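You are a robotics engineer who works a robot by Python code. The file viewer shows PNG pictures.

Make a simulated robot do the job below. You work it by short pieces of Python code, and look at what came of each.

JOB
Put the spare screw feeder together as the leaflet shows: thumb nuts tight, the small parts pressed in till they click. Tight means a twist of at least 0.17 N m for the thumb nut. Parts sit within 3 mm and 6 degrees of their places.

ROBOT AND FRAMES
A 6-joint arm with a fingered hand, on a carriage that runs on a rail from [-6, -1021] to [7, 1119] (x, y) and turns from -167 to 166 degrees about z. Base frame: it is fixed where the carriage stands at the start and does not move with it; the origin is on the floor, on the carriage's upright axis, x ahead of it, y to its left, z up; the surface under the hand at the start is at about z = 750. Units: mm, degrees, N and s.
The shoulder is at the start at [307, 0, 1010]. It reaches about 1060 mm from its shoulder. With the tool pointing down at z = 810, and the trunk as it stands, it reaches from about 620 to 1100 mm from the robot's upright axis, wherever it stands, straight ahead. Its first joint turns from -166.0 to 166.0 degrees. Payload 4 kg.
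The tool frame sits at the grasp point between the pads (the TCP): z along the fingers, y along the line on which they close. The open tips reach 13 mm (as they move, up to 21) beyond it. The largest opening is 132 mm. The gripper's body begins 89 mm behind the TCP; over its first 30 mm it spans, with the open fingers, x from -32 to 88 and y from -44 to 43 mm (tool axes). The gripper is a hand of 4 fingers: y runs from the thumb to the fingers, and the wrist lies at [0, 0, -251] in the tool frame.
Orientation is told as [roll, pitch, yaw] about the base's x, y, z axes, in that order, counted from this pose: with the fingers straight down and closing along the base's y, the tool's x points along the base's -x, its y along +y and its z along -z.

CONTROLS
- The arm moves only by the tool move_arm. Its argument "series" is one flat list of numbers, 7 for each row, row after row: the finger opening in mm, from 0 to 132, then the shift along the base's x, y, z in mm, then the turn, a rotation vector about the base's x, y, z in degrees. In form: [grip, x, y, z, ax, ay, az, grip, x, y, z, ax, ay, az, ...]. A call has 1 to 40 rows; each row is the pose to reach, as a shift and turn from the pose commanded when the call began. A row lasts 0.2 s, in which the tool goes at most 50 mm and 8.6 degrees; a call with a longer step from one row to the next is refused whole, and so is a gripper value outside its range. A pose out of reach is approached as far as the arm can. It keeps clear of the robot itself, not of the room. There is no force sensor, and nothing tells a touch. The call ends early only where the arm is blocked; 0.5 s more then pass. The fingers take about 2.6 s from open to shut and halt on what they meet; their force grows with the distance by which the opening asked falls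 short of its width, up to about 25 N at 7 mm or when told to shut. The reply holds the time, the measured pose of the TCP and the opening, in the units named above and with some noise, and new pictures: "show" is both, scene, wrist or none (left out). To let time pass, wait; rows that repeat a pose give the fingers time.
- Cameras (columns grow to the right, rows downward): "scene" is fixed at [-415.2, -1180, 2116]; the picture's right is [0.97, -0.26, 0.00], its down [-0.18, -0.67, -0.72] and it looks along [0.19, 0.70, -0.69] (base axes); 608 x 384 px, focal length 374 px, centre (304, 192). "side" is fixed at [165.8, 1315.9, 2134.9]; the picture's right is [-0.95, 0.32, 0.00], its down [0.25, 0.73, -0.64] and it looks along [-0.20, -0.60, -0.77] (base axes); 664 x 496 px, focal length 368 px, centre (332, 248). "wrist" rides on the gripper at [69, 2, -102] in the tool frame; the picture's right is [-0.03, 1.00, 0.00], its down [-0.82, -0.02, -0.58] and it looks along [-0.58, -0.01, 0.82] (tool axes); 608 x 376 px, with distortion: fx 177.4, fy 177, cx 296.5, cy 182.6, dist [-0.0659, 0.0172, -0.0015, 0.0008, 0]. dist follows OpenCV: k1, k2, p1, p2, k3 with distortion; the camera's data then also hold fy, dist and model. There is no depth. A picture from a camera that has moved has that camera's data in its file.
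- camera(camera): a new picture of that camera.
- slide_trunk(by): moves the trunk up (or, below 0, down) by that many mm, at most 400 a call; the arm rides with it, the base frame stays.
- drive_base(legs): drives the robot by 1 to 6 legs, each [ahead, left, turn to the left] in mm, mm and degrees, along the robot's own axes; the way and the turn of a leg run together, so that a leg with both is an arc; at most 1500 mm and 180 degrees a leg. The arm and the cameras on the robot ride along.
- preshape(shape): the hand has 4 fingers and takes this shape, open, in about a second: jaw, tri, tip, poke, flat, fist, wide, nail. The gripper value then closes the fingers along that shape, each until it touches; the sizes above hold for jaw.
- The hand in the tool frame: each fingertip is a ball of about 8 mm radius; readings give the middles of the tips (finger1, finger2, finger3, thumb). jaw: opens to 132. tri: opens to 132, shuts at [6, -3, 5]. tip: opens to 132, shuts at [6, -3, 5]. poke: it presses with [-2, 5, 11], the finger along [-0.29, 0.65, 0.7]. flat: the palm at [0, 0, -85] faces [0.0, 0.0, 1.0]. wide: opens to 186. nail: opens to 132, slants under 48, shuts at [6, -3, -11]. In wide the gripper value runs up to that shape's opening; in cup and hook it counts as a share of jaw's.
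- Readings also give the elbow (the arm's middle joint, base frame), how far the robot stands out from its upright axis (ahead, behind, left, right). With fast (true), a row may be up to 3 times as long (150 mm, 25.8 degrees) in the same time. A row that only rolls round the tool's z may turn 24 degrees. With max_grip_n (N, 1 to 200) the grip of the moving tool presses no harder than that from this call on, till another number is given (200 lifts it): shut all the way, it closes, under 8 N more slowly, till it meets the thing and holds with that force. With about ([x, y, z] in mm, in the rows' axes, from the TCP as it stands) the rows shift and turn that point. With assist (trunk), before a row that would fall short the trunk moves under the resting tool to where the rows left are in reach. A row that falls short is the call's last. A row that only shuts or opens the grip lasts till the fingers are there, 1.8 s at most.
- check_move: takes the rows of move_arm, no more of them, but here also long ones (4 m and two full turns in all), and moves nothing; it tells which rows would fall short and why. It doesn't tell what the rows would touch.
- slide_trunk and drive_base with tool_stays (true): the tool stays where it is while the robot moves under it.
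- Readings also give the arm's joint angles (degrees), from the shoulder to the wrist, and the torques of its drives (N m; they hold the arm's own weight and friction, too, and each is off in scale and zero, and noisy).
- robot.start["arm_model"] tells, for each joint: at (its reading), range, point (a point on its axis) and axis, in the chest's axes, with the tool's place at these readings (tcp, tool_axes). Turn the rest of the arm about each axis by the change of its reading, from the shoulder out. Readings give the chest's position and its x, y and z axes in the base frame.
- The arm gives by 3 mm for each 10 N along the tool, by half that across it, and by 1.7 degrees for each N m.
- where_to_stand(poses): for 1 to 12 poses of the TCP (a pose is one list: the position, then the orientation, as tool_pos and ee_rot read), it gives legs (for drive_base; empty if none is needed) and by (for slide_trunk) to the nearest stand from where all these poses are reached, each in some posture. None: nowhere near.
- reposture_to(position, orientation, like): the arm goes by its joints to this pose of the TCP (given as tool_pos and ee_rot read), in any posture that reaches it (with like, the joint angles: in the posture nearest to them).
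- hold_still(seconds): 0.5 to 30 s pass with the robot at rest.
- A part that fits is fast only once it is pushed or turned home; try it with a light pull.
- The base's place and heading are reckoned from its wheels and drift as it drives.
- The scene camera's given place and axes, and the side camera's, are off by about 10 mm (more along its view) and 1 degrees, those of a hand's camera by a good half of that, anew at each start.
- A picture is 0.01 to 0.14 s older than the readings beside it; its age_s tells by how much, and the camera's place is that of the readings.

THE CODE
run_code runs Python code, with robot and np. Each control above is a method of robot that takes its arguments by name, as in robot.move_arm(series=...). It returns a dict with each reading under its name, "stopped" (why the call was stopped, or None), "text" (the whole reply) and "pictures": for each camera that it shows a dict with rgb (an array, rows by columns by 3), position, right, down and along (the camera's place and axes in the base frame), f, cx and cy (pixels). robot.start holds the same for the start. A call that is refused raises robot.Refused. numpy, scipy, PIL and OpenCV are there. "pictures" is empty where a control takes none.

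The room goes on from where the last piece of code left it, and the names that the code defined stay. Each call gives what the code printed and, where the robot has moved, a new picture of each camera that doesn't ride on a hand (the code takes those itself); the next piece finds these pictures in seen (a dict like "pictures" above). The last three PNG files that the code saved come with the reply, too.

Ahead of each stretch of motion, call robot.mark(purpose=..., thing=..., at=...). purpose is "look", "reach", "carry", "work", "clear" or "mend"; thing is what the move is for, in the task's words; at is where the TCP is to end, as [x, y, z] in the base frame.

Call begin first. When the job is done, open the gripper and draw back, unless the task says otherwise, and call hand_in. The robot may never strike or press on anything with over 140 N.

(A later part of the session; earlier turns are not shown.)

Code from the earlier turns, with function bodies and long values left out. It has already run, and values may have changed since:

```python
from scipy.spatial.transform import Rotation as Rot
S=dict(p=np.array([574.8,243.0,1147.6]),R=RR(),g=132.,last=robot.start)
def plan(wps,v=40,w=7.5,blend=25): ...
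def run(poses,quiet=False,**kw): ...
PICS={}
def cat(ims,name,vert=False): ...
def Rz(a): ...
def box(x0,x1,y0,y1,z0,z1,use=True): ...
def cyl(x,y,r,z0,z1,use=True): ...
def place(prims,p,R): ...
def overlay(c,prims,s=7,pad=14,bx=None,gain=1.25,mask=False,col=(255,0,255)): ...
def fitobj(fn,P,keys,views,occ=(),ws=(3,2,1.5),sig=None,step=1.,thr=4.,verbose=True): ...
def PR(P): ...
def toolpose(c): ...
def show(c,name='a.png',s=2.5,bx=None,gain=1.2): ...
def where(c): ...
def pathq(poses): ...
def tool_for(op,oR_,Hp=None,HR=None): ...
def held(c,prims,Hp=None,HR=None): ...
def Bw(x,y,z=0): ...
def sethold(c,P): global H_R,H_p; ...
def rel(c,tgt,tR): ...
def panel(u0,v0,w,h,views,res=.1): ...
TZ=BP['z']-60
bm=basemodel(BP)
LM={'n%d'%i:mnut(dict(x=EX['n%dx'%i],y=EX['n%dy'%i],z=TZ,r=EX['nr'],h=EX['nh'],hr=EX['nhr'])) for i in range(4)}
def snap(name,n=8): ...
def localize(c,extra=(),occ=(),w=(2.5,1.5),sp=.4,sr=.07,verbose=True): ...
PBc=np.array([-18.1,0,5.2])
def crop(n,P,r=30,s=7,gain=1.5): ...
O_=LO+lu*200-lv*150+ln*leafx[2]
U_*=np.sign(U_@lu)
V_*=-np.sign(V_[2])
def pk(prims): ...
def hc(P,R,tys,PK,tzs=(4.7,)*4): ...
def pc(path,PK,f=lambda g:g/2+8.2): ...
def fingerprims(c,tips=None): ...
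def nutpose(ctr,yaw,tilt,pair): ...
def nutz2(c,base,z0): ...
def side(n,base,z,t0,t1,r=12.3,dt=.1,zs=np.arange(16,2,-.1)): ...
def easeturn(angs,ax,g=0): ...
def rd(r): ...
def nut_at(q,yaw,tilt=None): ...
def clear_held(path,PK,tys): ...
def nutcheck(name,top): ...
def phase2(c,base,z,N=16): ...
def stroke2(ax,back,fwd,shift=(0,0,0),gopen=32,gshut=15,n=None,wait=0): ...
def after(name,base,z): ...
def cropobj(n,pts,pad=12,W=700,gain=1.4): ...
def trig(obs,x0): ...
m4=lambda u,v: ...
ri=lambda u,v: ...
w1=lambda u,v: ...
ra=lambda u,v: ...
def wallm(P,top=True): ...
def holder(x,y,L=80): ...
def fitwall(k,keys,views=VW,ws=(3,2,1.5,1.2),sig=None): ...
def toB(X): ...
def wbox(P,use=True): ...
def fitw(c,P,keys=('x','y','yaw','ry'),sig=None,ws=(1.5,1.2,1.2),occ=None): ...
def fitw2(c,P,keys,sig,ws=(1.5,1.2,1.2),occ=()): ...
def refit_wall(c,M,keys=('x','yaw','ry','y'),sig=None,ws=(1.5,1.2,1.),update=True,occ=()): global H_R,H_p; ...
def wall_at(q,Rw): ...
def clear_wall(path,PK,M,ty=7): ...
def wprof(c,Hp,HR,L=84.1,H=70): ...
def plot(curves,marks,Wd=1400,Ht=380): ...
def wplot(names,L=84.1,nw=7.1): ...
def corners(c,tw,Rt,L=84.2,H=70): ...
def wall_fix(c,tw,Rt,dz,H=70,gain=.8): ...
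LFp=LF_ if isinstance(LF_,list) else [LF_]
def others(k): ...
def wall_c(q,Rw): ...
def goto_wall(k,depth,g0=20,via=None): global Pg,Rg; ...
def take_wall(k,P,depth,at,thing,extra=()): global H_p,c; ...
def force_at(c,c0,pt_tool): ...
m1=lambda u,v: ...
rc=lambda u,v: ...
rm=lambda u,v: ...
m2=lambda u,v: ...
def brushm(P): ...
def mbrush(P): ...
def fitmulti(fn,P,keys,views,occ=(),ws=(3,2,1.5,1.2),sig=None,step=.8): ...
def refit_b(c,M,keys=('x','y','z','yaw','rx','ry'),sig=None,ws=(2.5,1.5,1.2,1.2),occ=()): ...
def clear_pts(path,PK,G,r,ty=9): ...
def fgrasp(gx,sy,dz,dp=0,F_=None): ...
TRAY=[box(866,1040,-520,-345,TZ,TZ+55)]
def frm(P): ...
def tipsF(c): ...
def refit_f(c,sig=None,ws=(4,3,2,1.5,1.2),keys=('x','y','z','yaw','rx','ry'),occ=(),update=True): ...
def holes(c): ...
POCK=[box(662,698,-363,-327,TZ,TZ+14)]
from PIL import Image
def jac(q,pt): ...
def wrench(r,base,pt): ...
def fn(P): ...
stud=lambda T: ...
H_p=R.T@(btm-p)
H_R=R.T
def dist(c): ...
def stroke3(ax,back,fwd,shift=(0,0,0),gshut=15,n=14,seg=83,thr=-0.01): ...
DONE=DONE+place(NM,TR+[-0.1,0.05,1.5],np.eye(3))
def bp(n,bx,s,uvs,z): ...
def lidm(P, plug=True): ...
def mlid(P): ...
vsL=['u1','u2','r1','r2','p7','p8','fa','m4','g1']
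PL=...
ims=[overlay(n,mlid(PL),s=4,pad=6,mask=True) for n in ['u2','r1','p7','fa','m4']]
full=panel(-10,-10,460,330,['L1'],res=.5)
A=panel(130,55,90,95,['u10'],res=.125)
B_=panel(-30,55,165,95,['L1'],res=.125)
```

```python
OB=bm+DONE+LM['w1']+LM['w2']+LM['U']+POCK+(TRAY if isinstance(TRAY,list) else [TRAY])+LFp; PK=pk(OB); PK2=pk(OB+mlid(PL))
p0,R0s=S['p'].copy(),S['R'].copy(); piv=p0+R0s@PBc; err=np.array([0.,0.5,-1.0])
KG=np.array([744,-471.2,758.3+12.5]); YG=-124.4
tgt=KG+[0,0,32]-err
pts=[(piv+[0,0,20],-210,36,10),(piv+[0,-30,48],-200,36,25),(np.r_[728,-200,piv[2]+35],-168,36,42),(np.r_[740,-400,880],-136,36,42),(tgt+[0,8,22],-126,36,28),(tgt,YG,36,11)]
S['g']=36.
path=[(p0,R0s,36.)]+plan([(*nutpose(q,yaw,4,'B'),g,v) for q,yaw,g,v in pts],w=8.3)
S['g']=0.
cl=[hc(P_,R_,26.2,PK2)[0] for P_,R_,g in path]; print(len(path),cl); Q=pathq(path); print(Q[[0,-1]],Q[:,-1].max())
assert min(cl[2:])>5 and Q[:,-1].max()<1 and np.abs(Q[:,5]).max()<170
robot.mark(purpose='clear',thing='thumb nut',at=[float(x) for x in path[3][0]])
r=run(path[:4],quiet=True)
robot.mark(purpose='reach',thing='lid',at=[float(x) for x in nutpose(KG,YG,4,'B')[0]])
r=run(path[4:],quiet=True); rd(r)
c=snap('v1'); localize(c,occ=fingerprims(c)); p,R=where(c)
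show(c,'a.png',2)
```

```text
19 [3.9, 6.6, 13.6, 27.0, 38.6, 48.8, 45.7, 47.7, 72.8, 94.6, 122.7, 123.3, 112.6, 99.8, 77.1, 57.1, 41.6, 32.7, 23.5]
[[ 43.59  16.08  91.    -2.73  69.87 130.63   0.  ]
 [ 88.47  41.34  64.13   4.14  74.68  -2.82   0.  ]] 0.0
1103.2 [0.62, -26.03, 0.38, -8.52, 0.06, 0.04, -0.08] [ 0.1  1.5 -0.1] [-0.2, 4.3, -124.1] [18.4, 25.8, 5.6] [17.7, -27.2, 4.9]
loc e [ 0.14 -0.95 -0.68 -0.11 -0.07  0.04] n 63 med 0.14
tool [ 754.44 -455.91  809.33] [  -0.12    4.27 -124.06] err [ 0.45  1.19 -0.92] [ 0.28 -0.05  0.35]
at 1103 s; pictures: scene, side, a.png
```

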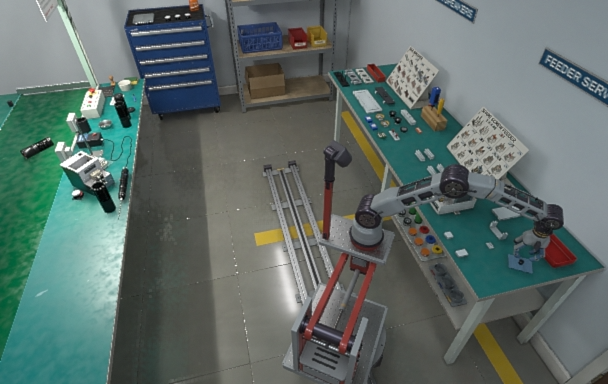

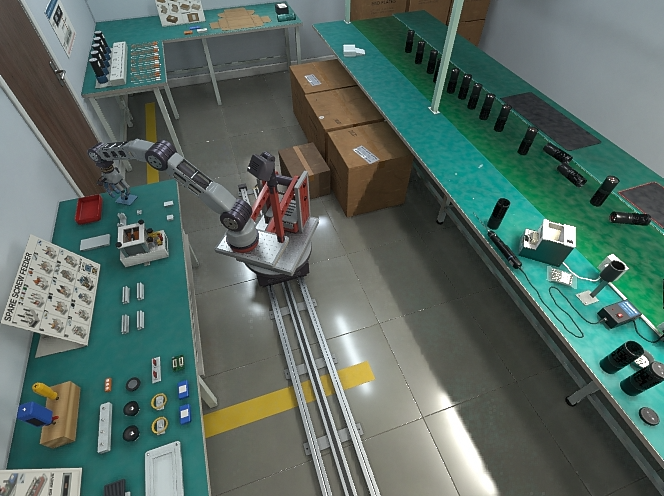

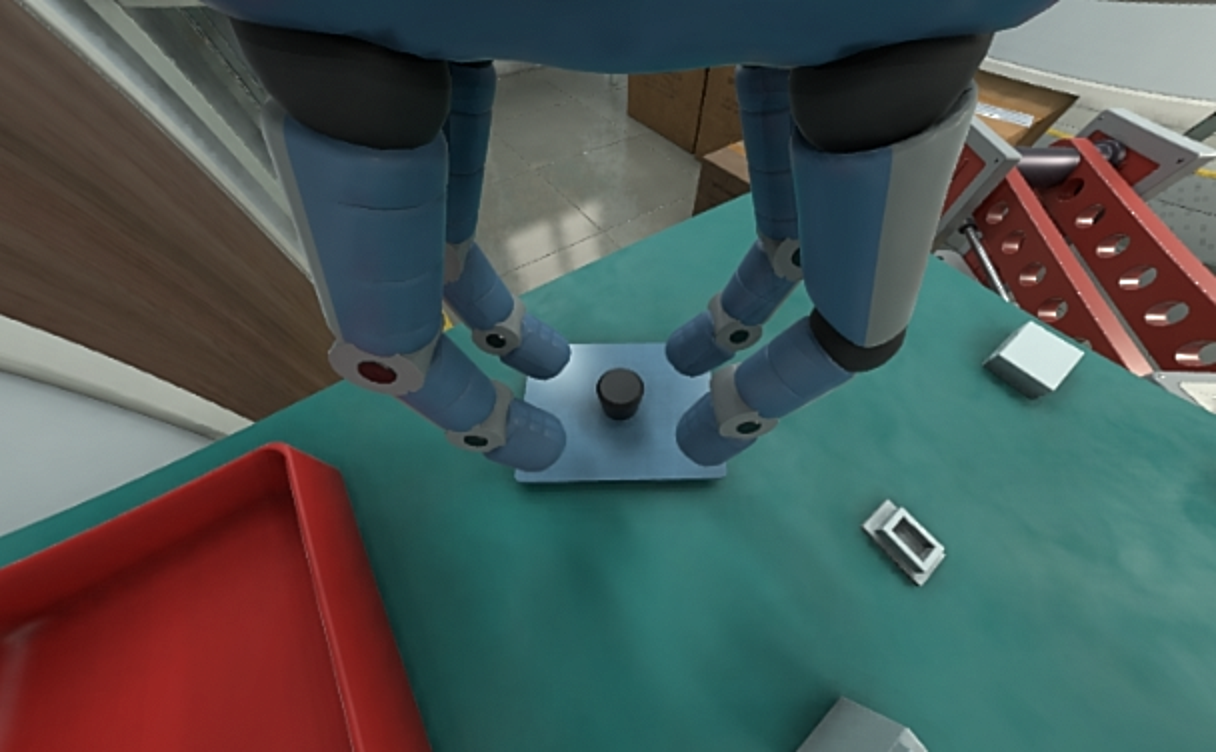

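```python
PL1=dict(PL,kx=0,ky=0)
PL1=fitmulti(mlid,PL1,['x','y','yaw','a','b','kr','kh','kx','ky'],['v1'],ws=(4,2.5,1.5,1.2),sig=dict(x=4,y=4,yaw=3,a=1,b=1,kh=1,kr=1,kx=.7,ky=.7))
cat([crop(c,[744,-471,765],62,7),overlay(c,mlid(PL1),s=6,mask=False)],'a.png')
```

```text
x=743.48(0.58) y=-471.00(0.40) yaw=55.84(0.10) a=75.32(0.11) b=95.35(1.00) kr=9.54(0.11) kh=17.63(0.45) kx=-0.58(0.25) ky=0.01(0.69) | n 317 med 0.3
 (247, 136, 371, 260)
at 1103 s; pictures: a.png
```

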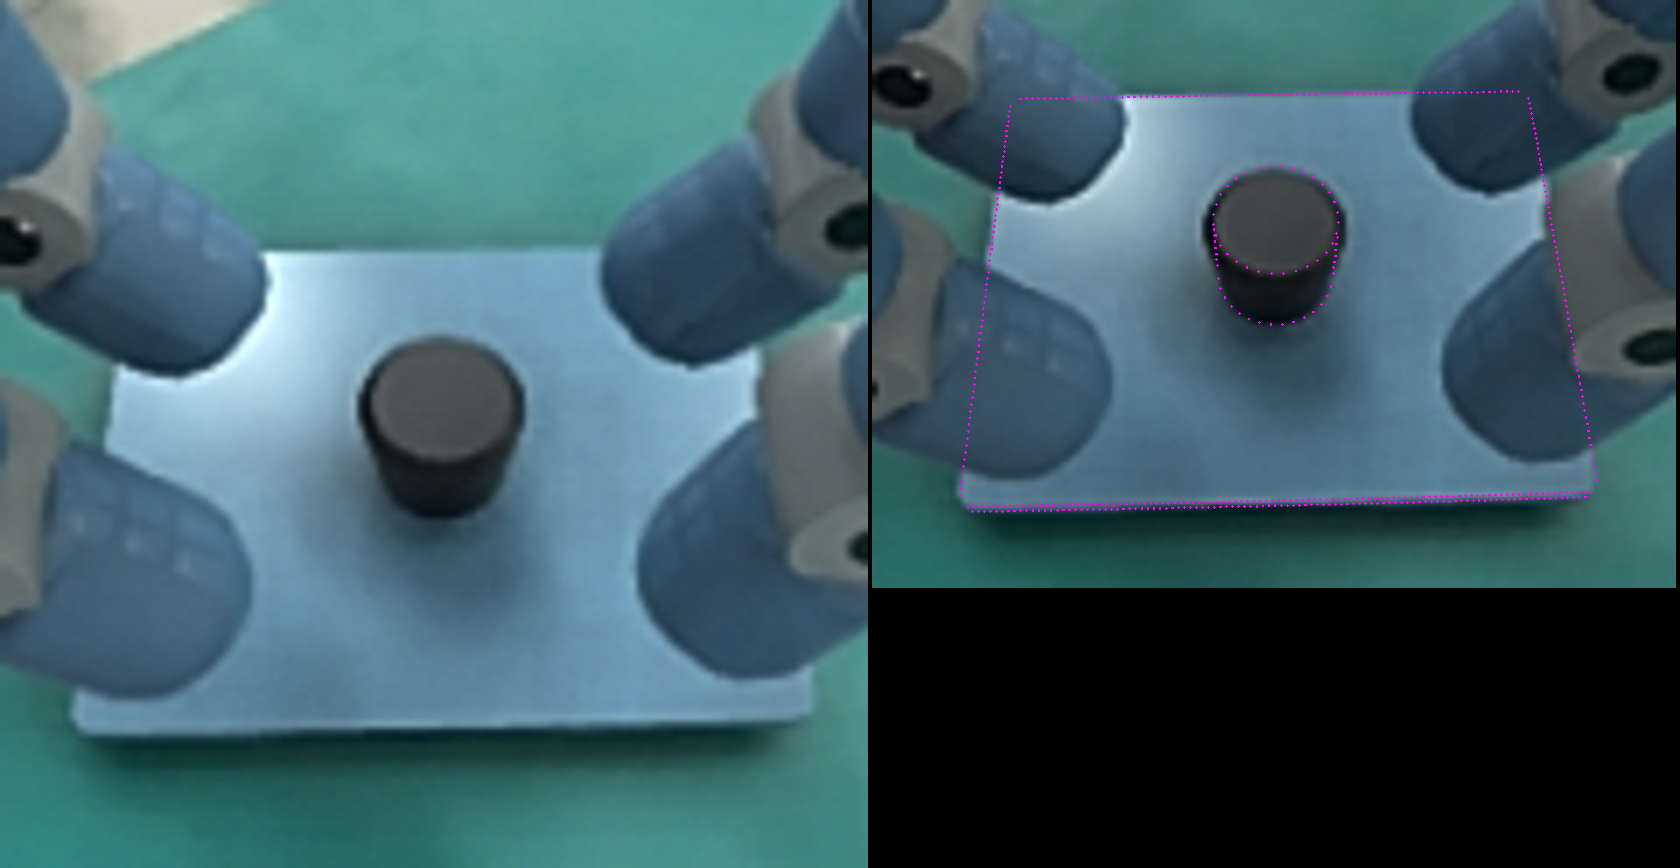

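```python
def lidm(P,plug=True):
    o=[box(-P['a']/2,P['a']/2,-P['b']/2,P['b']/2,-P['t'],0)]
    if plug: o+=[box(-P['pa']/2,P['pa']/2,-P['pb']/2,P['pb']/2,-8.3,-P['t'])]
    o+=[cyl(P['kx'],P['ky'],P['kr'],0,P['h0']),cyl(P['kx'],P['ky'],P['hr'],P['h0'],P['h0']+.5),cyl(P['kx'],P['ky'],P['tr'],P['h0']+.5,P['kh'])]
    return o
PL1.update(kx=0,ky=0,h0=15,hr=10.8,tr=9.3,kh=18.2,kr=9.2)
PL1=fitmulti(mlid,PL1,['x','y','yaw','a','kr','kh','h0','hr','tr'],['v1'],ws=(2,1.5,1.2),sig=dict(x=4,y=4,yaw=3,a=1,b=1,kh=1,kr=1,h0=1,hr=1,tr=1))
KG=np.array([PL1['x'],PL1['y'],PL1['z']+11.0]); err=np.array([0.45,1.2,-1.0])
Pg,Rg=nutpose(KG,YG,4,'B'); Pg=Pg-err
path=plan([(Pg+[0,0,8],Rg,36,7),(Pg,Rg,36,4)]); print(Pg-S['p'],pc(path,pk(OB+mlid(PL1))))
r=run(path,quiet=True); rd(r)
c=snap('v2'); localize(c,occ=fingerprims(c)); p,R=where(c)
PL2=fitmulti(mlid,PL1,['x','y','z','yaw'],['v2'],ws=(3,2,1.5,1.2),sig=dict(x=4,y=4,yaw=3,z=.5))
print('pinch-knob',p+R@PBc-PR(PL2)[0])
cat([crop(c,[744,-471,765],72,6),overlay(c,mlid(PL2),s=5,mask=False)],'a.png')
```

```text
x=743.64(0.06) y=-471.12(0.06) yaw=55.82(0.10) a=75.32(0.11) kr=9.11(0.12) kh=18.53(0.23) h0=15.47(0.25) hr=11.02(0.08) tr=9.25(0.10) | n 350 med 0.25
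[ -0.81  -0.62 -33.56] (4.5, 78, [-18.0, 26.0, 5.0])
1104.8 [0.72, -25.74, 0.42, -8.99, 0.07, 0.2, -0.07] [-0.1  1.6 -0.9] [-0.2, 4.3, -124.1] [18.4, 25.8, 5.6] [17.7, -27.2, 4.9]
loc e [ 0.15 -0.53 -0.47 -0.05 -0.07  0.07] n 74 med 0.13
tool [ 753.43 -457.13  775.19] [  -0.1     4.29 -124.07] err [ 0.25  0.59 -1.5 ] [ 0.3  -0.08  0.34]
x=743.48(0.07) y=-470.34(0.08) z=758.78(0.13) yaw=55.08(0.18) | n 283 med 0.14
pinch-knob [ 0.05 -1.42  9.87]
 (237, 107, 381, 251)
at 1105 s; pictures: scene, side, a.png
```

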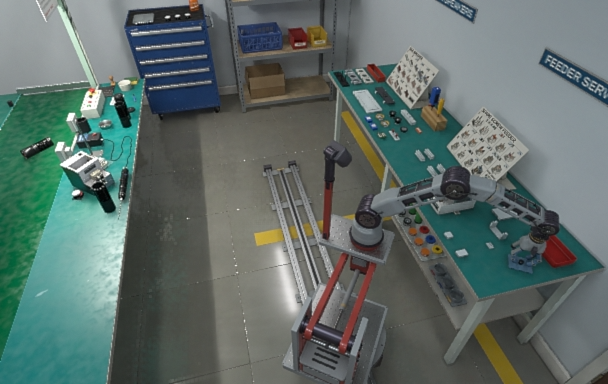

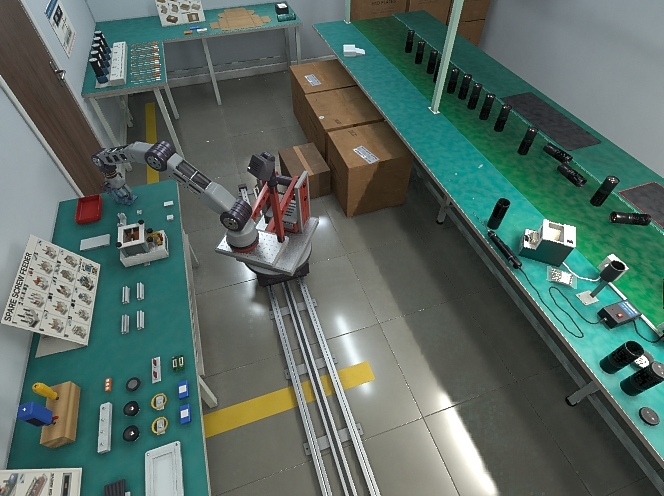

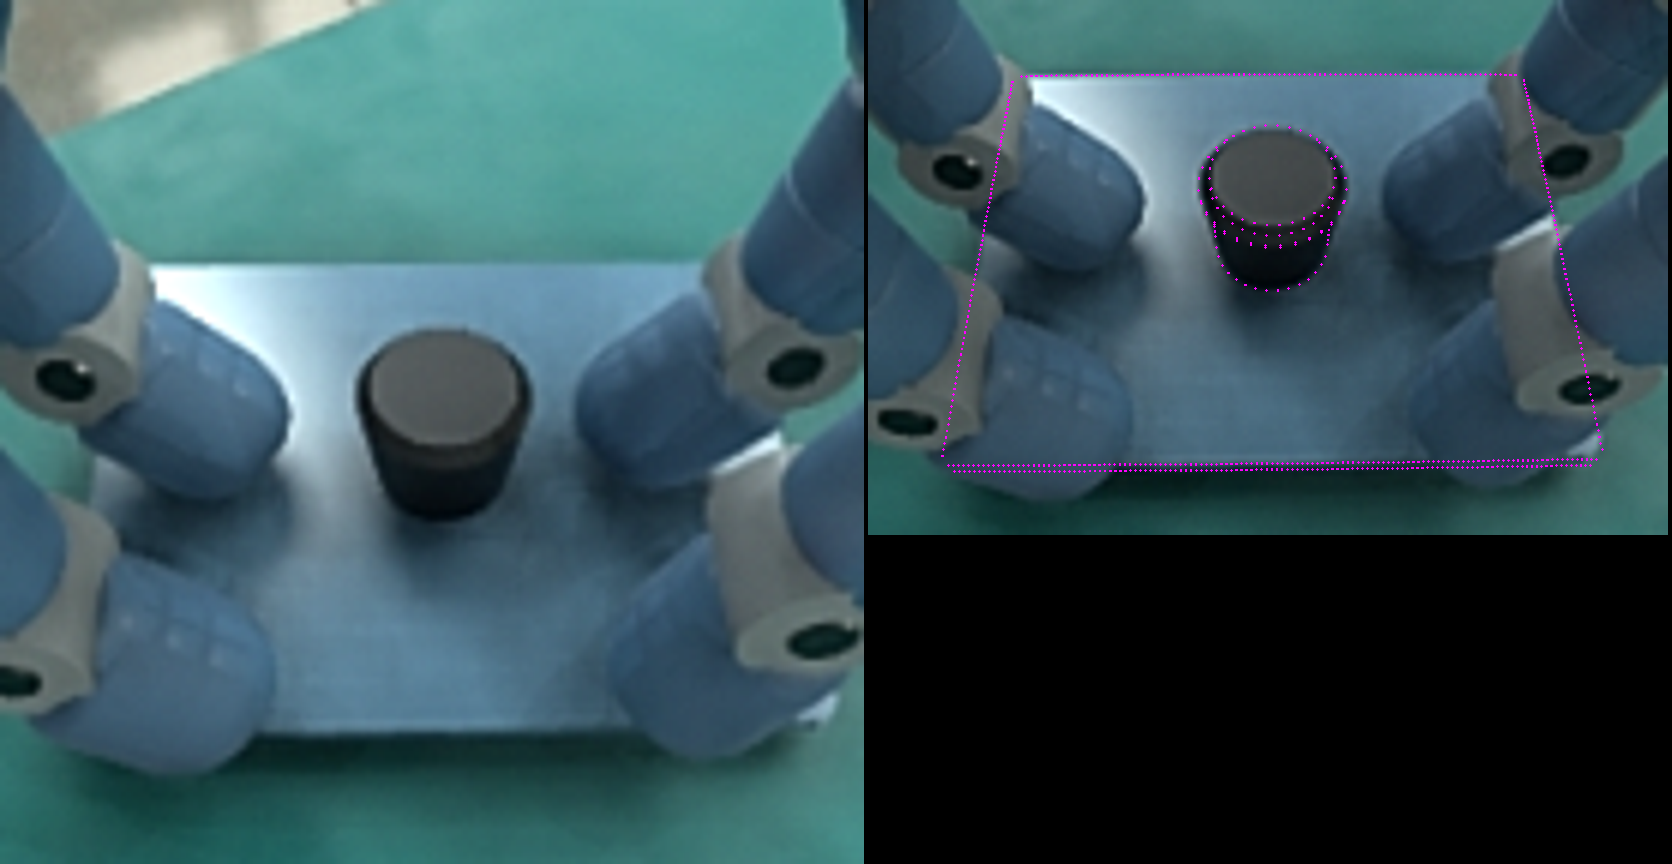

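```python
Pc_=S['p']+[0.1,1.1,1.2]
r=run([(Pc_,Rg,30),(Pc_,Rg,8),(Pc_,Rg,8)],quiet=True,max_grip_n=14); rd(r); print(r['grip_width'],r['fingertips'])
c=snap('v3'); localize(c,occ=fingerprims(c)); p,R=where(c)
PL3=fitmulti(mlid,dict(PL2,rx=0,ry=0),['x','y','z','yaw'],['v3'],ws=(3,2,1.5,1.2),sig=dict(x=4,y=4,yaw=3,z=.5))
print('pinch-knob',p+R@PBc-PR(PL3)[0])
cat([crop(c,[744,-471,765],72,6),overlay(c,mlid(PL3),s=5,mask=False)],'a.png')
```

```text
1110.3 [0.74, -26.34, 0.27, -8.87, 0.08, 0.14, -0.07] [ 1.   2.4 -0.8] [-0.1, 4.3, -124.1] [17.5, 3.6, 0.4] [18.1, -6.7, 2.2]
13.5 [[17.5, 3.6, 0.4], [-18.4, 14.9, 4.5], [-17.9, -15.9, 4.9], [18.1, -6.7, 2.2]]
loc e [ 0.08 -0.73 -0.14 -0.06 -0.02  0.09] n 80 med 0.16
tool [ 753.64 -455.78  776.48] [  -0.07    4.23 -124.03] err [ 0.36  0.85 -1.41] [ 0.23 -0.08  0.37]
x=743.91(0.42) y=-470.29(0.44) z=759.18(0.59) yaw=54.93(0.39) | n 75 med 0.03
pinch-knob [-0.16 -0.13 10.78]
 (236, 107, 380, 251)
at 1110 s; pictures: scene, side, a.png
```

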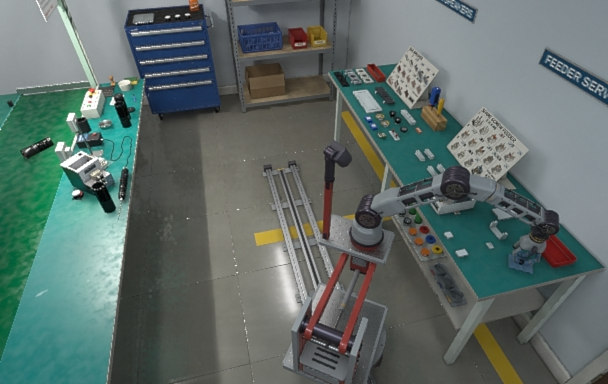

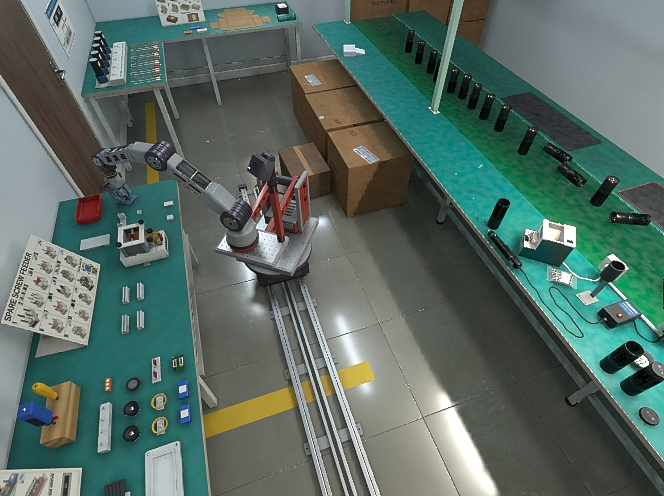

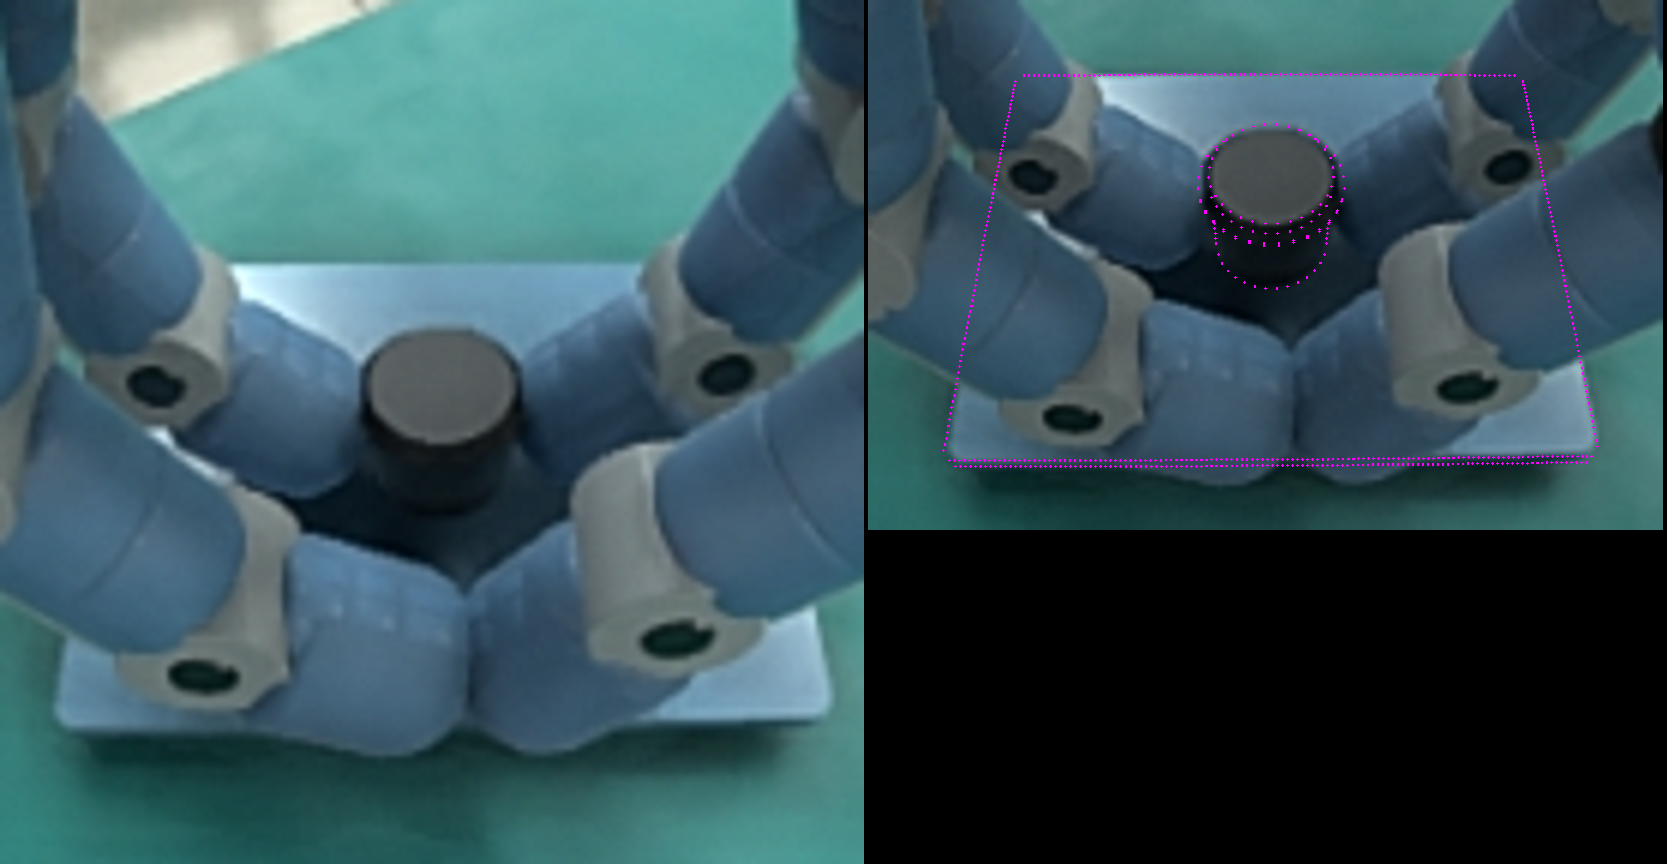

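```python
PLh=dict(PL3,z=758.7,x=PL3['x']-0.2,y=PL3['y']-0.3,yaw=55.2); sethold(c,PLh); LIDM=lidm(PLh)
LT=Bw(20.25,0,75.6+PLh['t']); LRt=Rz(-0.29+0.1); print(LT)
err0=np.array([0.8,1.5,-1.2]); o0=PR(PLh)[0]
wp=[(o0+[0,0,16],55.2,8),(o0+[-6,30,90],48,30),(np.r_[705,-270,935],25,40),(np.r_[676,-100,945],4,38),(LT+[2,-12,42],-0.19,22),(LT+[0,0,29],-0.19,9)]
path=[(a_,b_,8.) for a_,b_,g in plan([(tool_for(q,Rz(y))[0]-err0,tool_for(q,Rz(y))[1],8,v) for q,y,v in wp],w=6)]
G=np.array([[x,y,z] for x in (-35.7,-18,0,18,35.7) for y in (-45.7,-23,0,23,45.7) for z in (-2,)]+[[x,y,-6.3] for x in (-32,0,32) for y in (-42,0,42)])
cl=clear_pts(path,PK,G,2,ty=15); print(len(path),cl); Q=pathq(path); print(Q[[0,-1]])
assert min(min(x) for x in cl)>6 and Q[:,-1].max()<1
robot.mark(purpose='carry',thing='lid',at=[float(x) for x in tool_for(LT,LRt)[0]])
r=run(path,quiet=True); rd(r); print(r['grip_width'],r['fingertips'])
c=snap('v4'); localize(c,occ=fingerprims(c)+held(c,[box(-41,41,-51,51,-9,20)])); p,R=where(c); rel(c,LT,LRt)
cat([show(c,None,4,(190,100,430,310)),overlay(c,held(c,LIDM),s=4,mask=False)],'a.png')
```

```text
hold [-19.09   0.08  16.42] [   0.12    4.23 -179.22]
[666.32 -44.53 888.15]
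18 [(63.4, 58.3), (65.7, 59.3), (74.9, 60.8), (89.5, 71.6), (107.4, 86.2), (116.9, 101.4), (132.2, 119.5), (150.6, 137.5), (141.6, 124.3), (116.2, 95.4), (92.3, 68.1), (73.2, 48.7), (63.2, 38.4), (63.8, 39.5), (56.7, 34.9), (52.0, 23.9), (45.8, 17.8), (38.7, 12.9)]
[[88.55 42.02 66.67  4.34 71.54 -3.37  0.  ]
 [49.62  8.11 96.8  -0.1  70.86 92.18  0.  ]]
1114.3 [0.76, -13.96, 0.31, -9.18, 0.08, -0.02, -0.14] [ 0.5  1.3 -1.4] [0.1, 4.4, -179.4] [17.5, 3.6, 0.4] [18.1, -6.7, 2.2]
13.5 [[17.5, 3.6, 0.4], [-18.4, 14.9, 4.5], [-18.5, -16.8, 3.4], [18.1, -6.7, 2.2]]
loc e [ 0.46  0.3  -0.21  0.02 -0.06  0.01] n 441 med 0.3
tool [685.06 -43.77 934.78] [   0.06    4.47 -179.36] err [ 1.71  2.03 -1.35] [-0.12 -0.24  0.05]
part rel target [ 0.98  0.48 28.78] rot [-0.12 -0.24  0.05]
at 1114 s; pictures: scene, side, a.png
```

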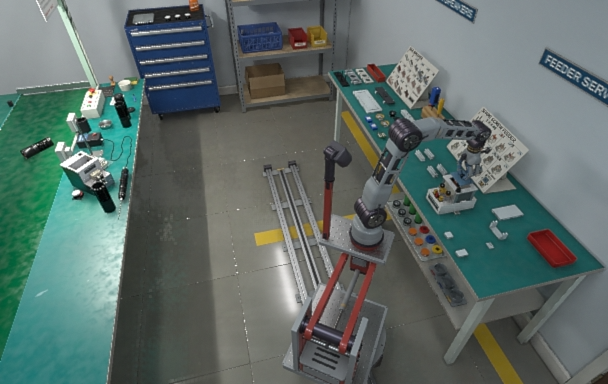

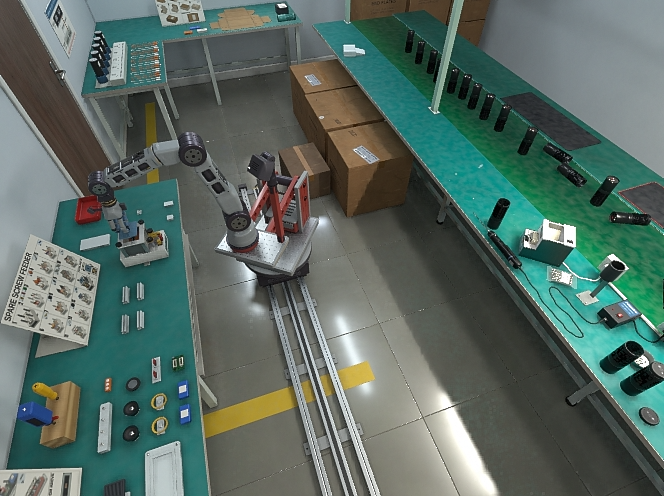

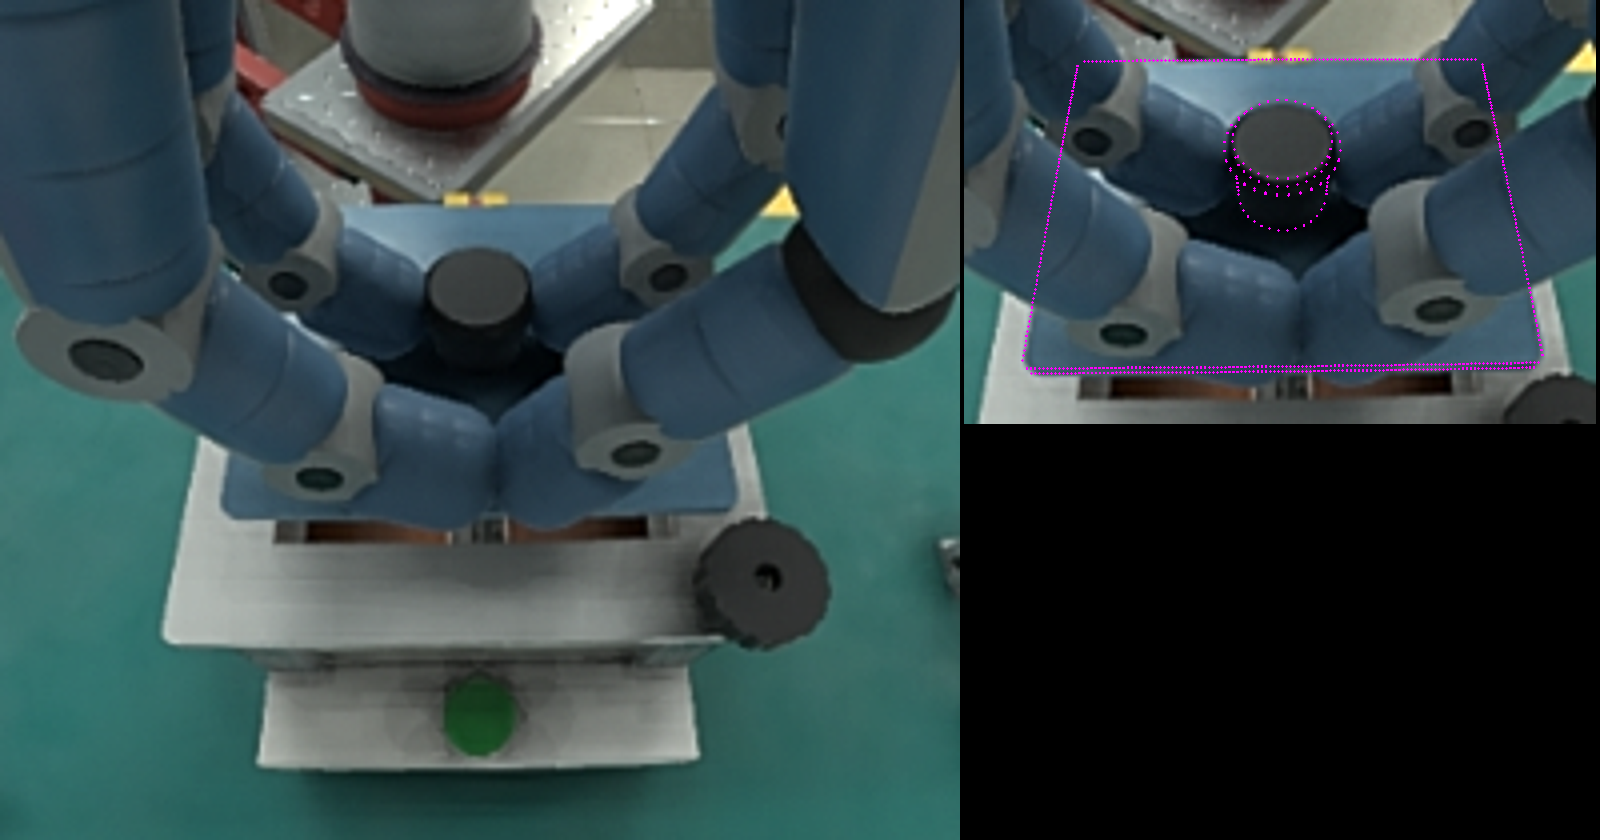

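```python
print(c['mask'].dtype,c['mask'].shape,c['mask'].max())
def lidview(c):
    m=np.zeros((376,608),c['mask'].dtype)
    for u0,u1,v0,v1 in [(279,339,145,157),(241,252,215,233),(241,278,226,234),(366,379,212,231),(347,379,223,232),(299,320,158,184)]: m[v0:v1,u0:u1]=1
    return dict(c,mask=m[::-1,::-1].copy())
LID2=[LIDM[0],LIDM[4]]
def lidfit(c,update=True,sig=None):
    global H_p,H_R
    cv_=lidview(c); p,R=toolpose(c); op,oR=p+R@H_p,R@H_R; pv=np.array([0,0,11.])
    def fn(P):
        dp,dR=PR(P); return place(LID2,op+oR@(dp+pv-dR@pv),oR@dR)
    P=fitobj(fn,dict(x=0,y=0,z=0,rx=0,ry=0,yaw=0),['x','y','z','rx','ry','yaw'],[cv_],(),ws=(2.5,1.5,1.2),sig=sig or dict(x=.6,y=.6,z=.6,rx=1.5,ry=1.5,yaw=2),step=.6)
    dp,dR=PR(P); Hp=H_p+H_R@(dp+pv-dR@pv); HR=H_R@dR
    if update: H_p,H_R=Hp,HR
    return P
P3_=lidfit(PICS['v3'],False)
P4_=lidfit(c,False)
cat([overlay(lidview(PICS['v3']),held(PICS['v3'],LID2),s=6,mask=True),overlay(lidview(c),held(c,LID2),s=6,mask=True)],'a.png')
```

```text
uint8 (376, 608) 255
x=-0.04(0.06) y=0.06(0.09) z=0.02(0.11) rx=-0.09(0.27) ry=0.16(0.09) yaw=0.13(0.13) | n 356 med 0.11
x=0.59(0.06) y=0.08(0.09) z=0.26(0.09) rx=-0.13(0.26) ry=0.33(0.09) yaw=0.18(0.13) | n 359 med 0.11
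at 1114 s; pictures: a.png
```

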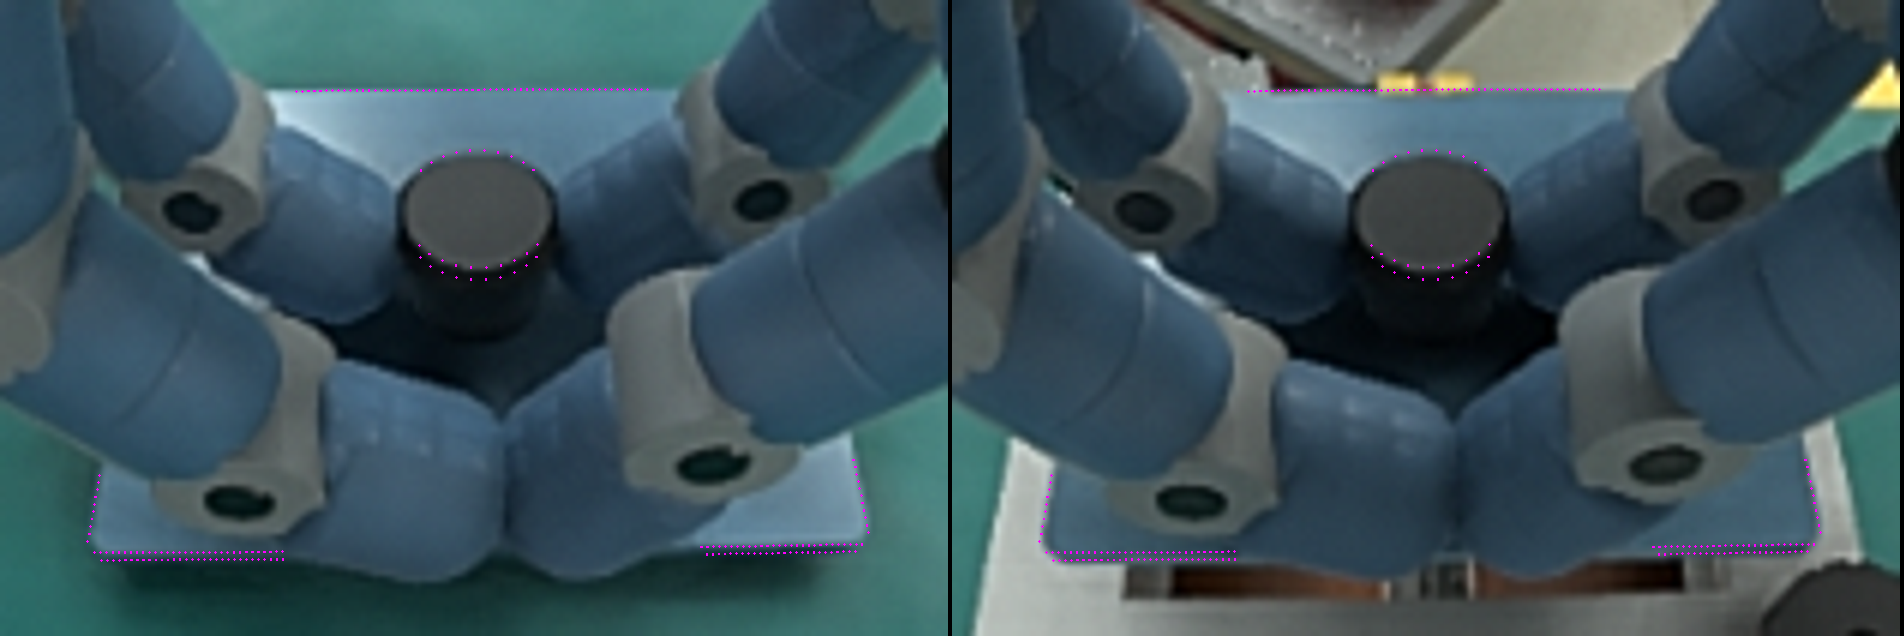

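```python
H_R=H_R@Rz(0.15); H_p=H_p+H_R@np.array([0.12,0.07,0])
d,a=rel(c,LT,LRt)
def lid_to(c,z,v,rot=True,lead=None):
    d,a=rel(c,LT,LRt); o=S['p']+S['R']@H_p; Rn=(Rot.from_rotvec(-np.radians(a)).as_matrix() if rot else np.eye(3))@S['R']
    o2=o+[-d[0],-d[1],z-d[2]]; w_=[]
    if lead is not None: w_.append((o+[-d[0],-d[1],-lead]-Rn@H_p,Rn,8,v))
    w_.append((o2-Rn@H_p,Rn,8,v)); return [(a_,b_,8.) for a_,b_,g in plan(w_)]
r=run(lid_to(c,17,4,lead=6),quiet=True); rd(r)
c=snap('v5'); localize(c,occ=fingerprims(c)+held(c,[box(-41,41,-51,51,-9,20)])); p,R=where(c); rel(c,LT,LRt); lidfit(c,False)
cat([show(c,None,4,(190,100,430,310)),overlay(c,held(c,LIDM)+DONE[27:],s=4,bx=(190,100,430,310),mask=False)],'a.png')
```

```text
part rel target [ 1.1   0.55 28.78] rot [-0.12 -0.24  0.2 ]
part rel target [ 1.1   0.55 28.78] rot [-0.12 -0.24  0.2 ]
1115.2 [0.94, -13.7, 0.37, -9.13, -0.03, -0.08, -0.11] [ 0.7  1.5 -0.6] [-0.6, 4.3, -179.5] [17.5, 3.6, 0.4] [18.1, -6.7, 2.2]
loc e [ 0.07  0.15  0.3  -0.01  0.03  0.06] n 470 med 0.29
tool [682.6  -44.05 923.38] [  -0.57    4.16 -179.4 ] err [ 0.27  2.38 -0.9 ] [ 0.39 -0.17  0.25]
part rel target [-1.46  0.45 17.47] rot [0.51 0.07 0.21]
x=0.55(0.06) y=0.04(0.10) z=0.31(0.10) rx=-0.29(0.29) ry=0.34(0.09) yaw=0.14(0.14) | n 355 med 0.15
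at 1115 s; pictures: scene, side, a.png
```

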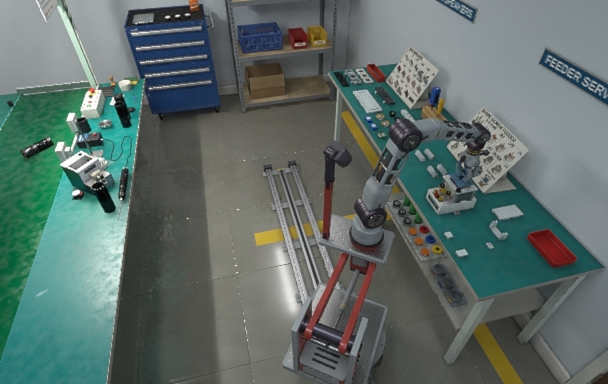

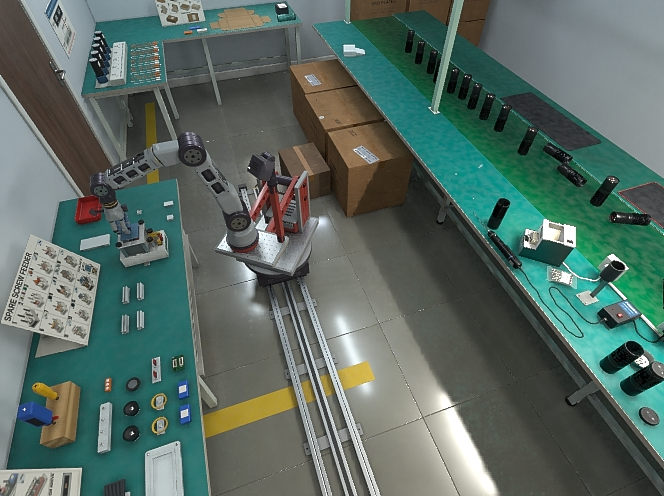

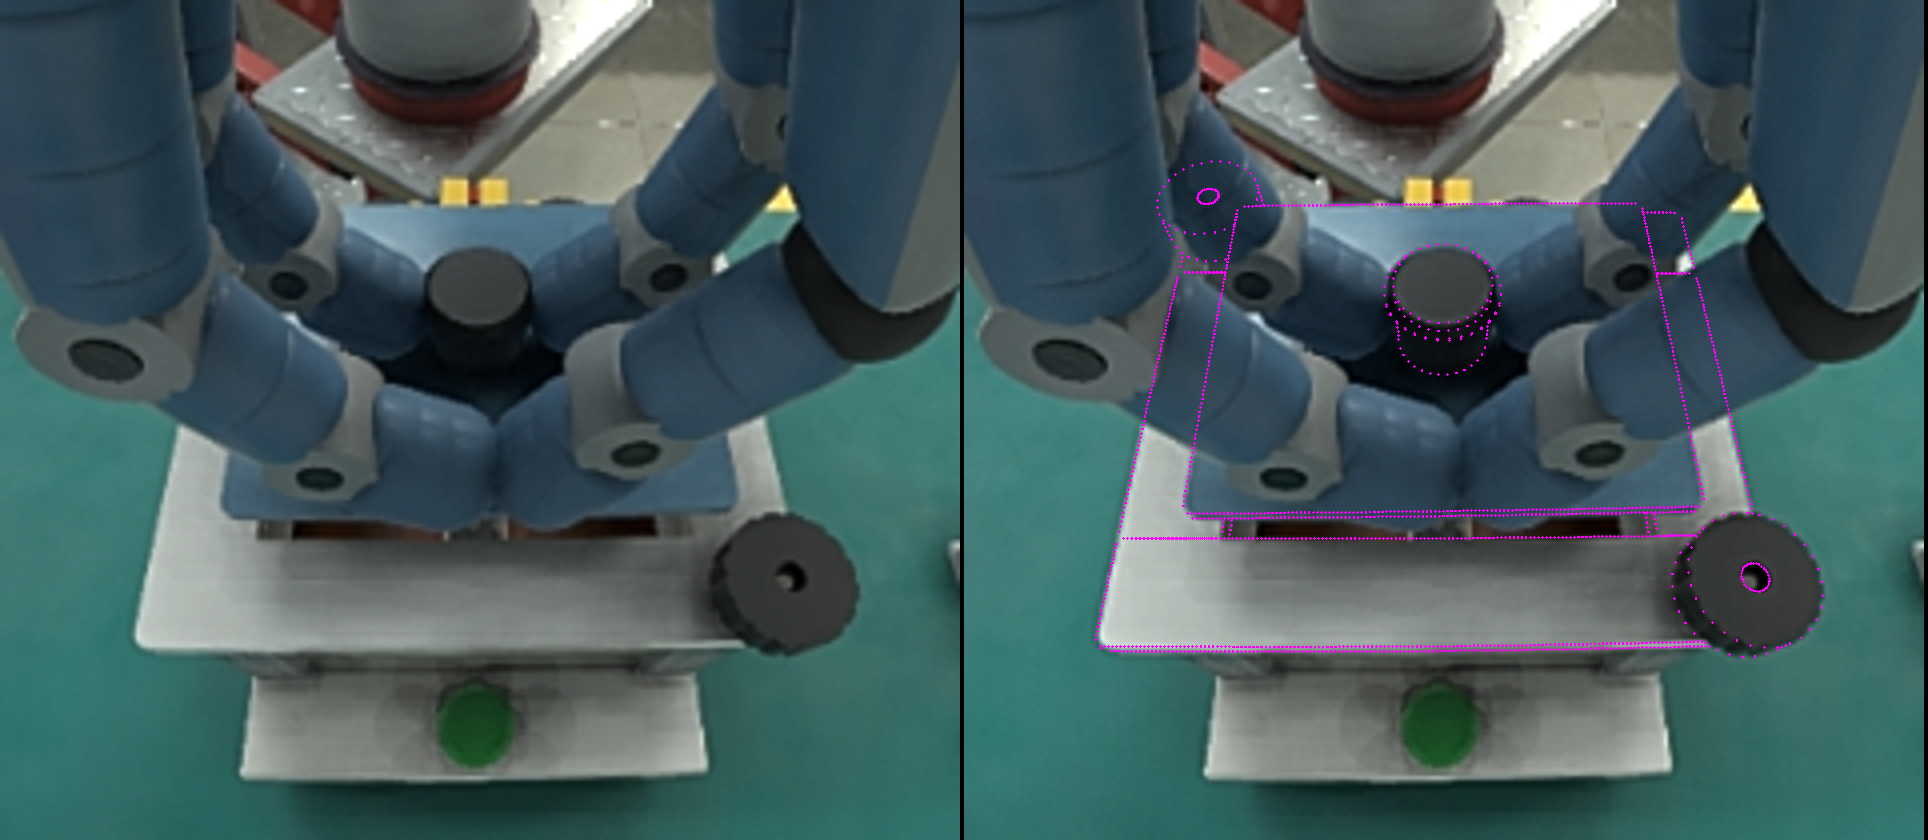

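```python
Rl=S['R']; dd=np.array([0.8,-0.35,0])
path=[(a_,b_,8.) for a_,b_,g in plan([(S['p']+dd+[0,0,-2],Rl,8,2),(S['p']+dd+[0,0,-9.3],Rl,8,2.4)])]
r=run(path,quiet=True); rd(r)
c=snap('v6'); localize(c,occ=fingerprims(c)+held(c,[box(-41,41,-51,51,-9,20)])); p,R=where(c); rel(c,LT,LRt); lidfit(c,False)
cat([show(c,None,4,(190,100,430,310)),overlay(c,held(c,LIDM)+DONE[27:],s=4,bx=(190,100,430,310),mask=False)],'a.png')
```

```text
1116.5 [0.91, -14.32, 0.48, -8.78, -0.01, -0.1, -0.12] [-0.5  0.8 -0.6] [-0.6, 4.3, -179.5] [17.5, 3.6, 0.4] [18.1, -6.7, 2.2]
loc e [ 0.57  0.79 -0.04  0.03  0.05  0.01] n 478 med 0.27
tool [682.98 -44.91 914.21] [  -0.6     4.21 -179.44] err [-0.14  1.88 -0.76] [ 0.42 -0.22  0.21]
part rel target [-1.06 -0.38  8.29] rot [0.54 0.02 0.17]
x=0.33(0.06) y=-0.15(0.08) z=0.16(0.10) rx=0.18(0.24) ry=0.17(0.09) yaw=0.08(0.12) | n 358 med 0.13
at 1117 s; pictures: scene, side, a.png
```

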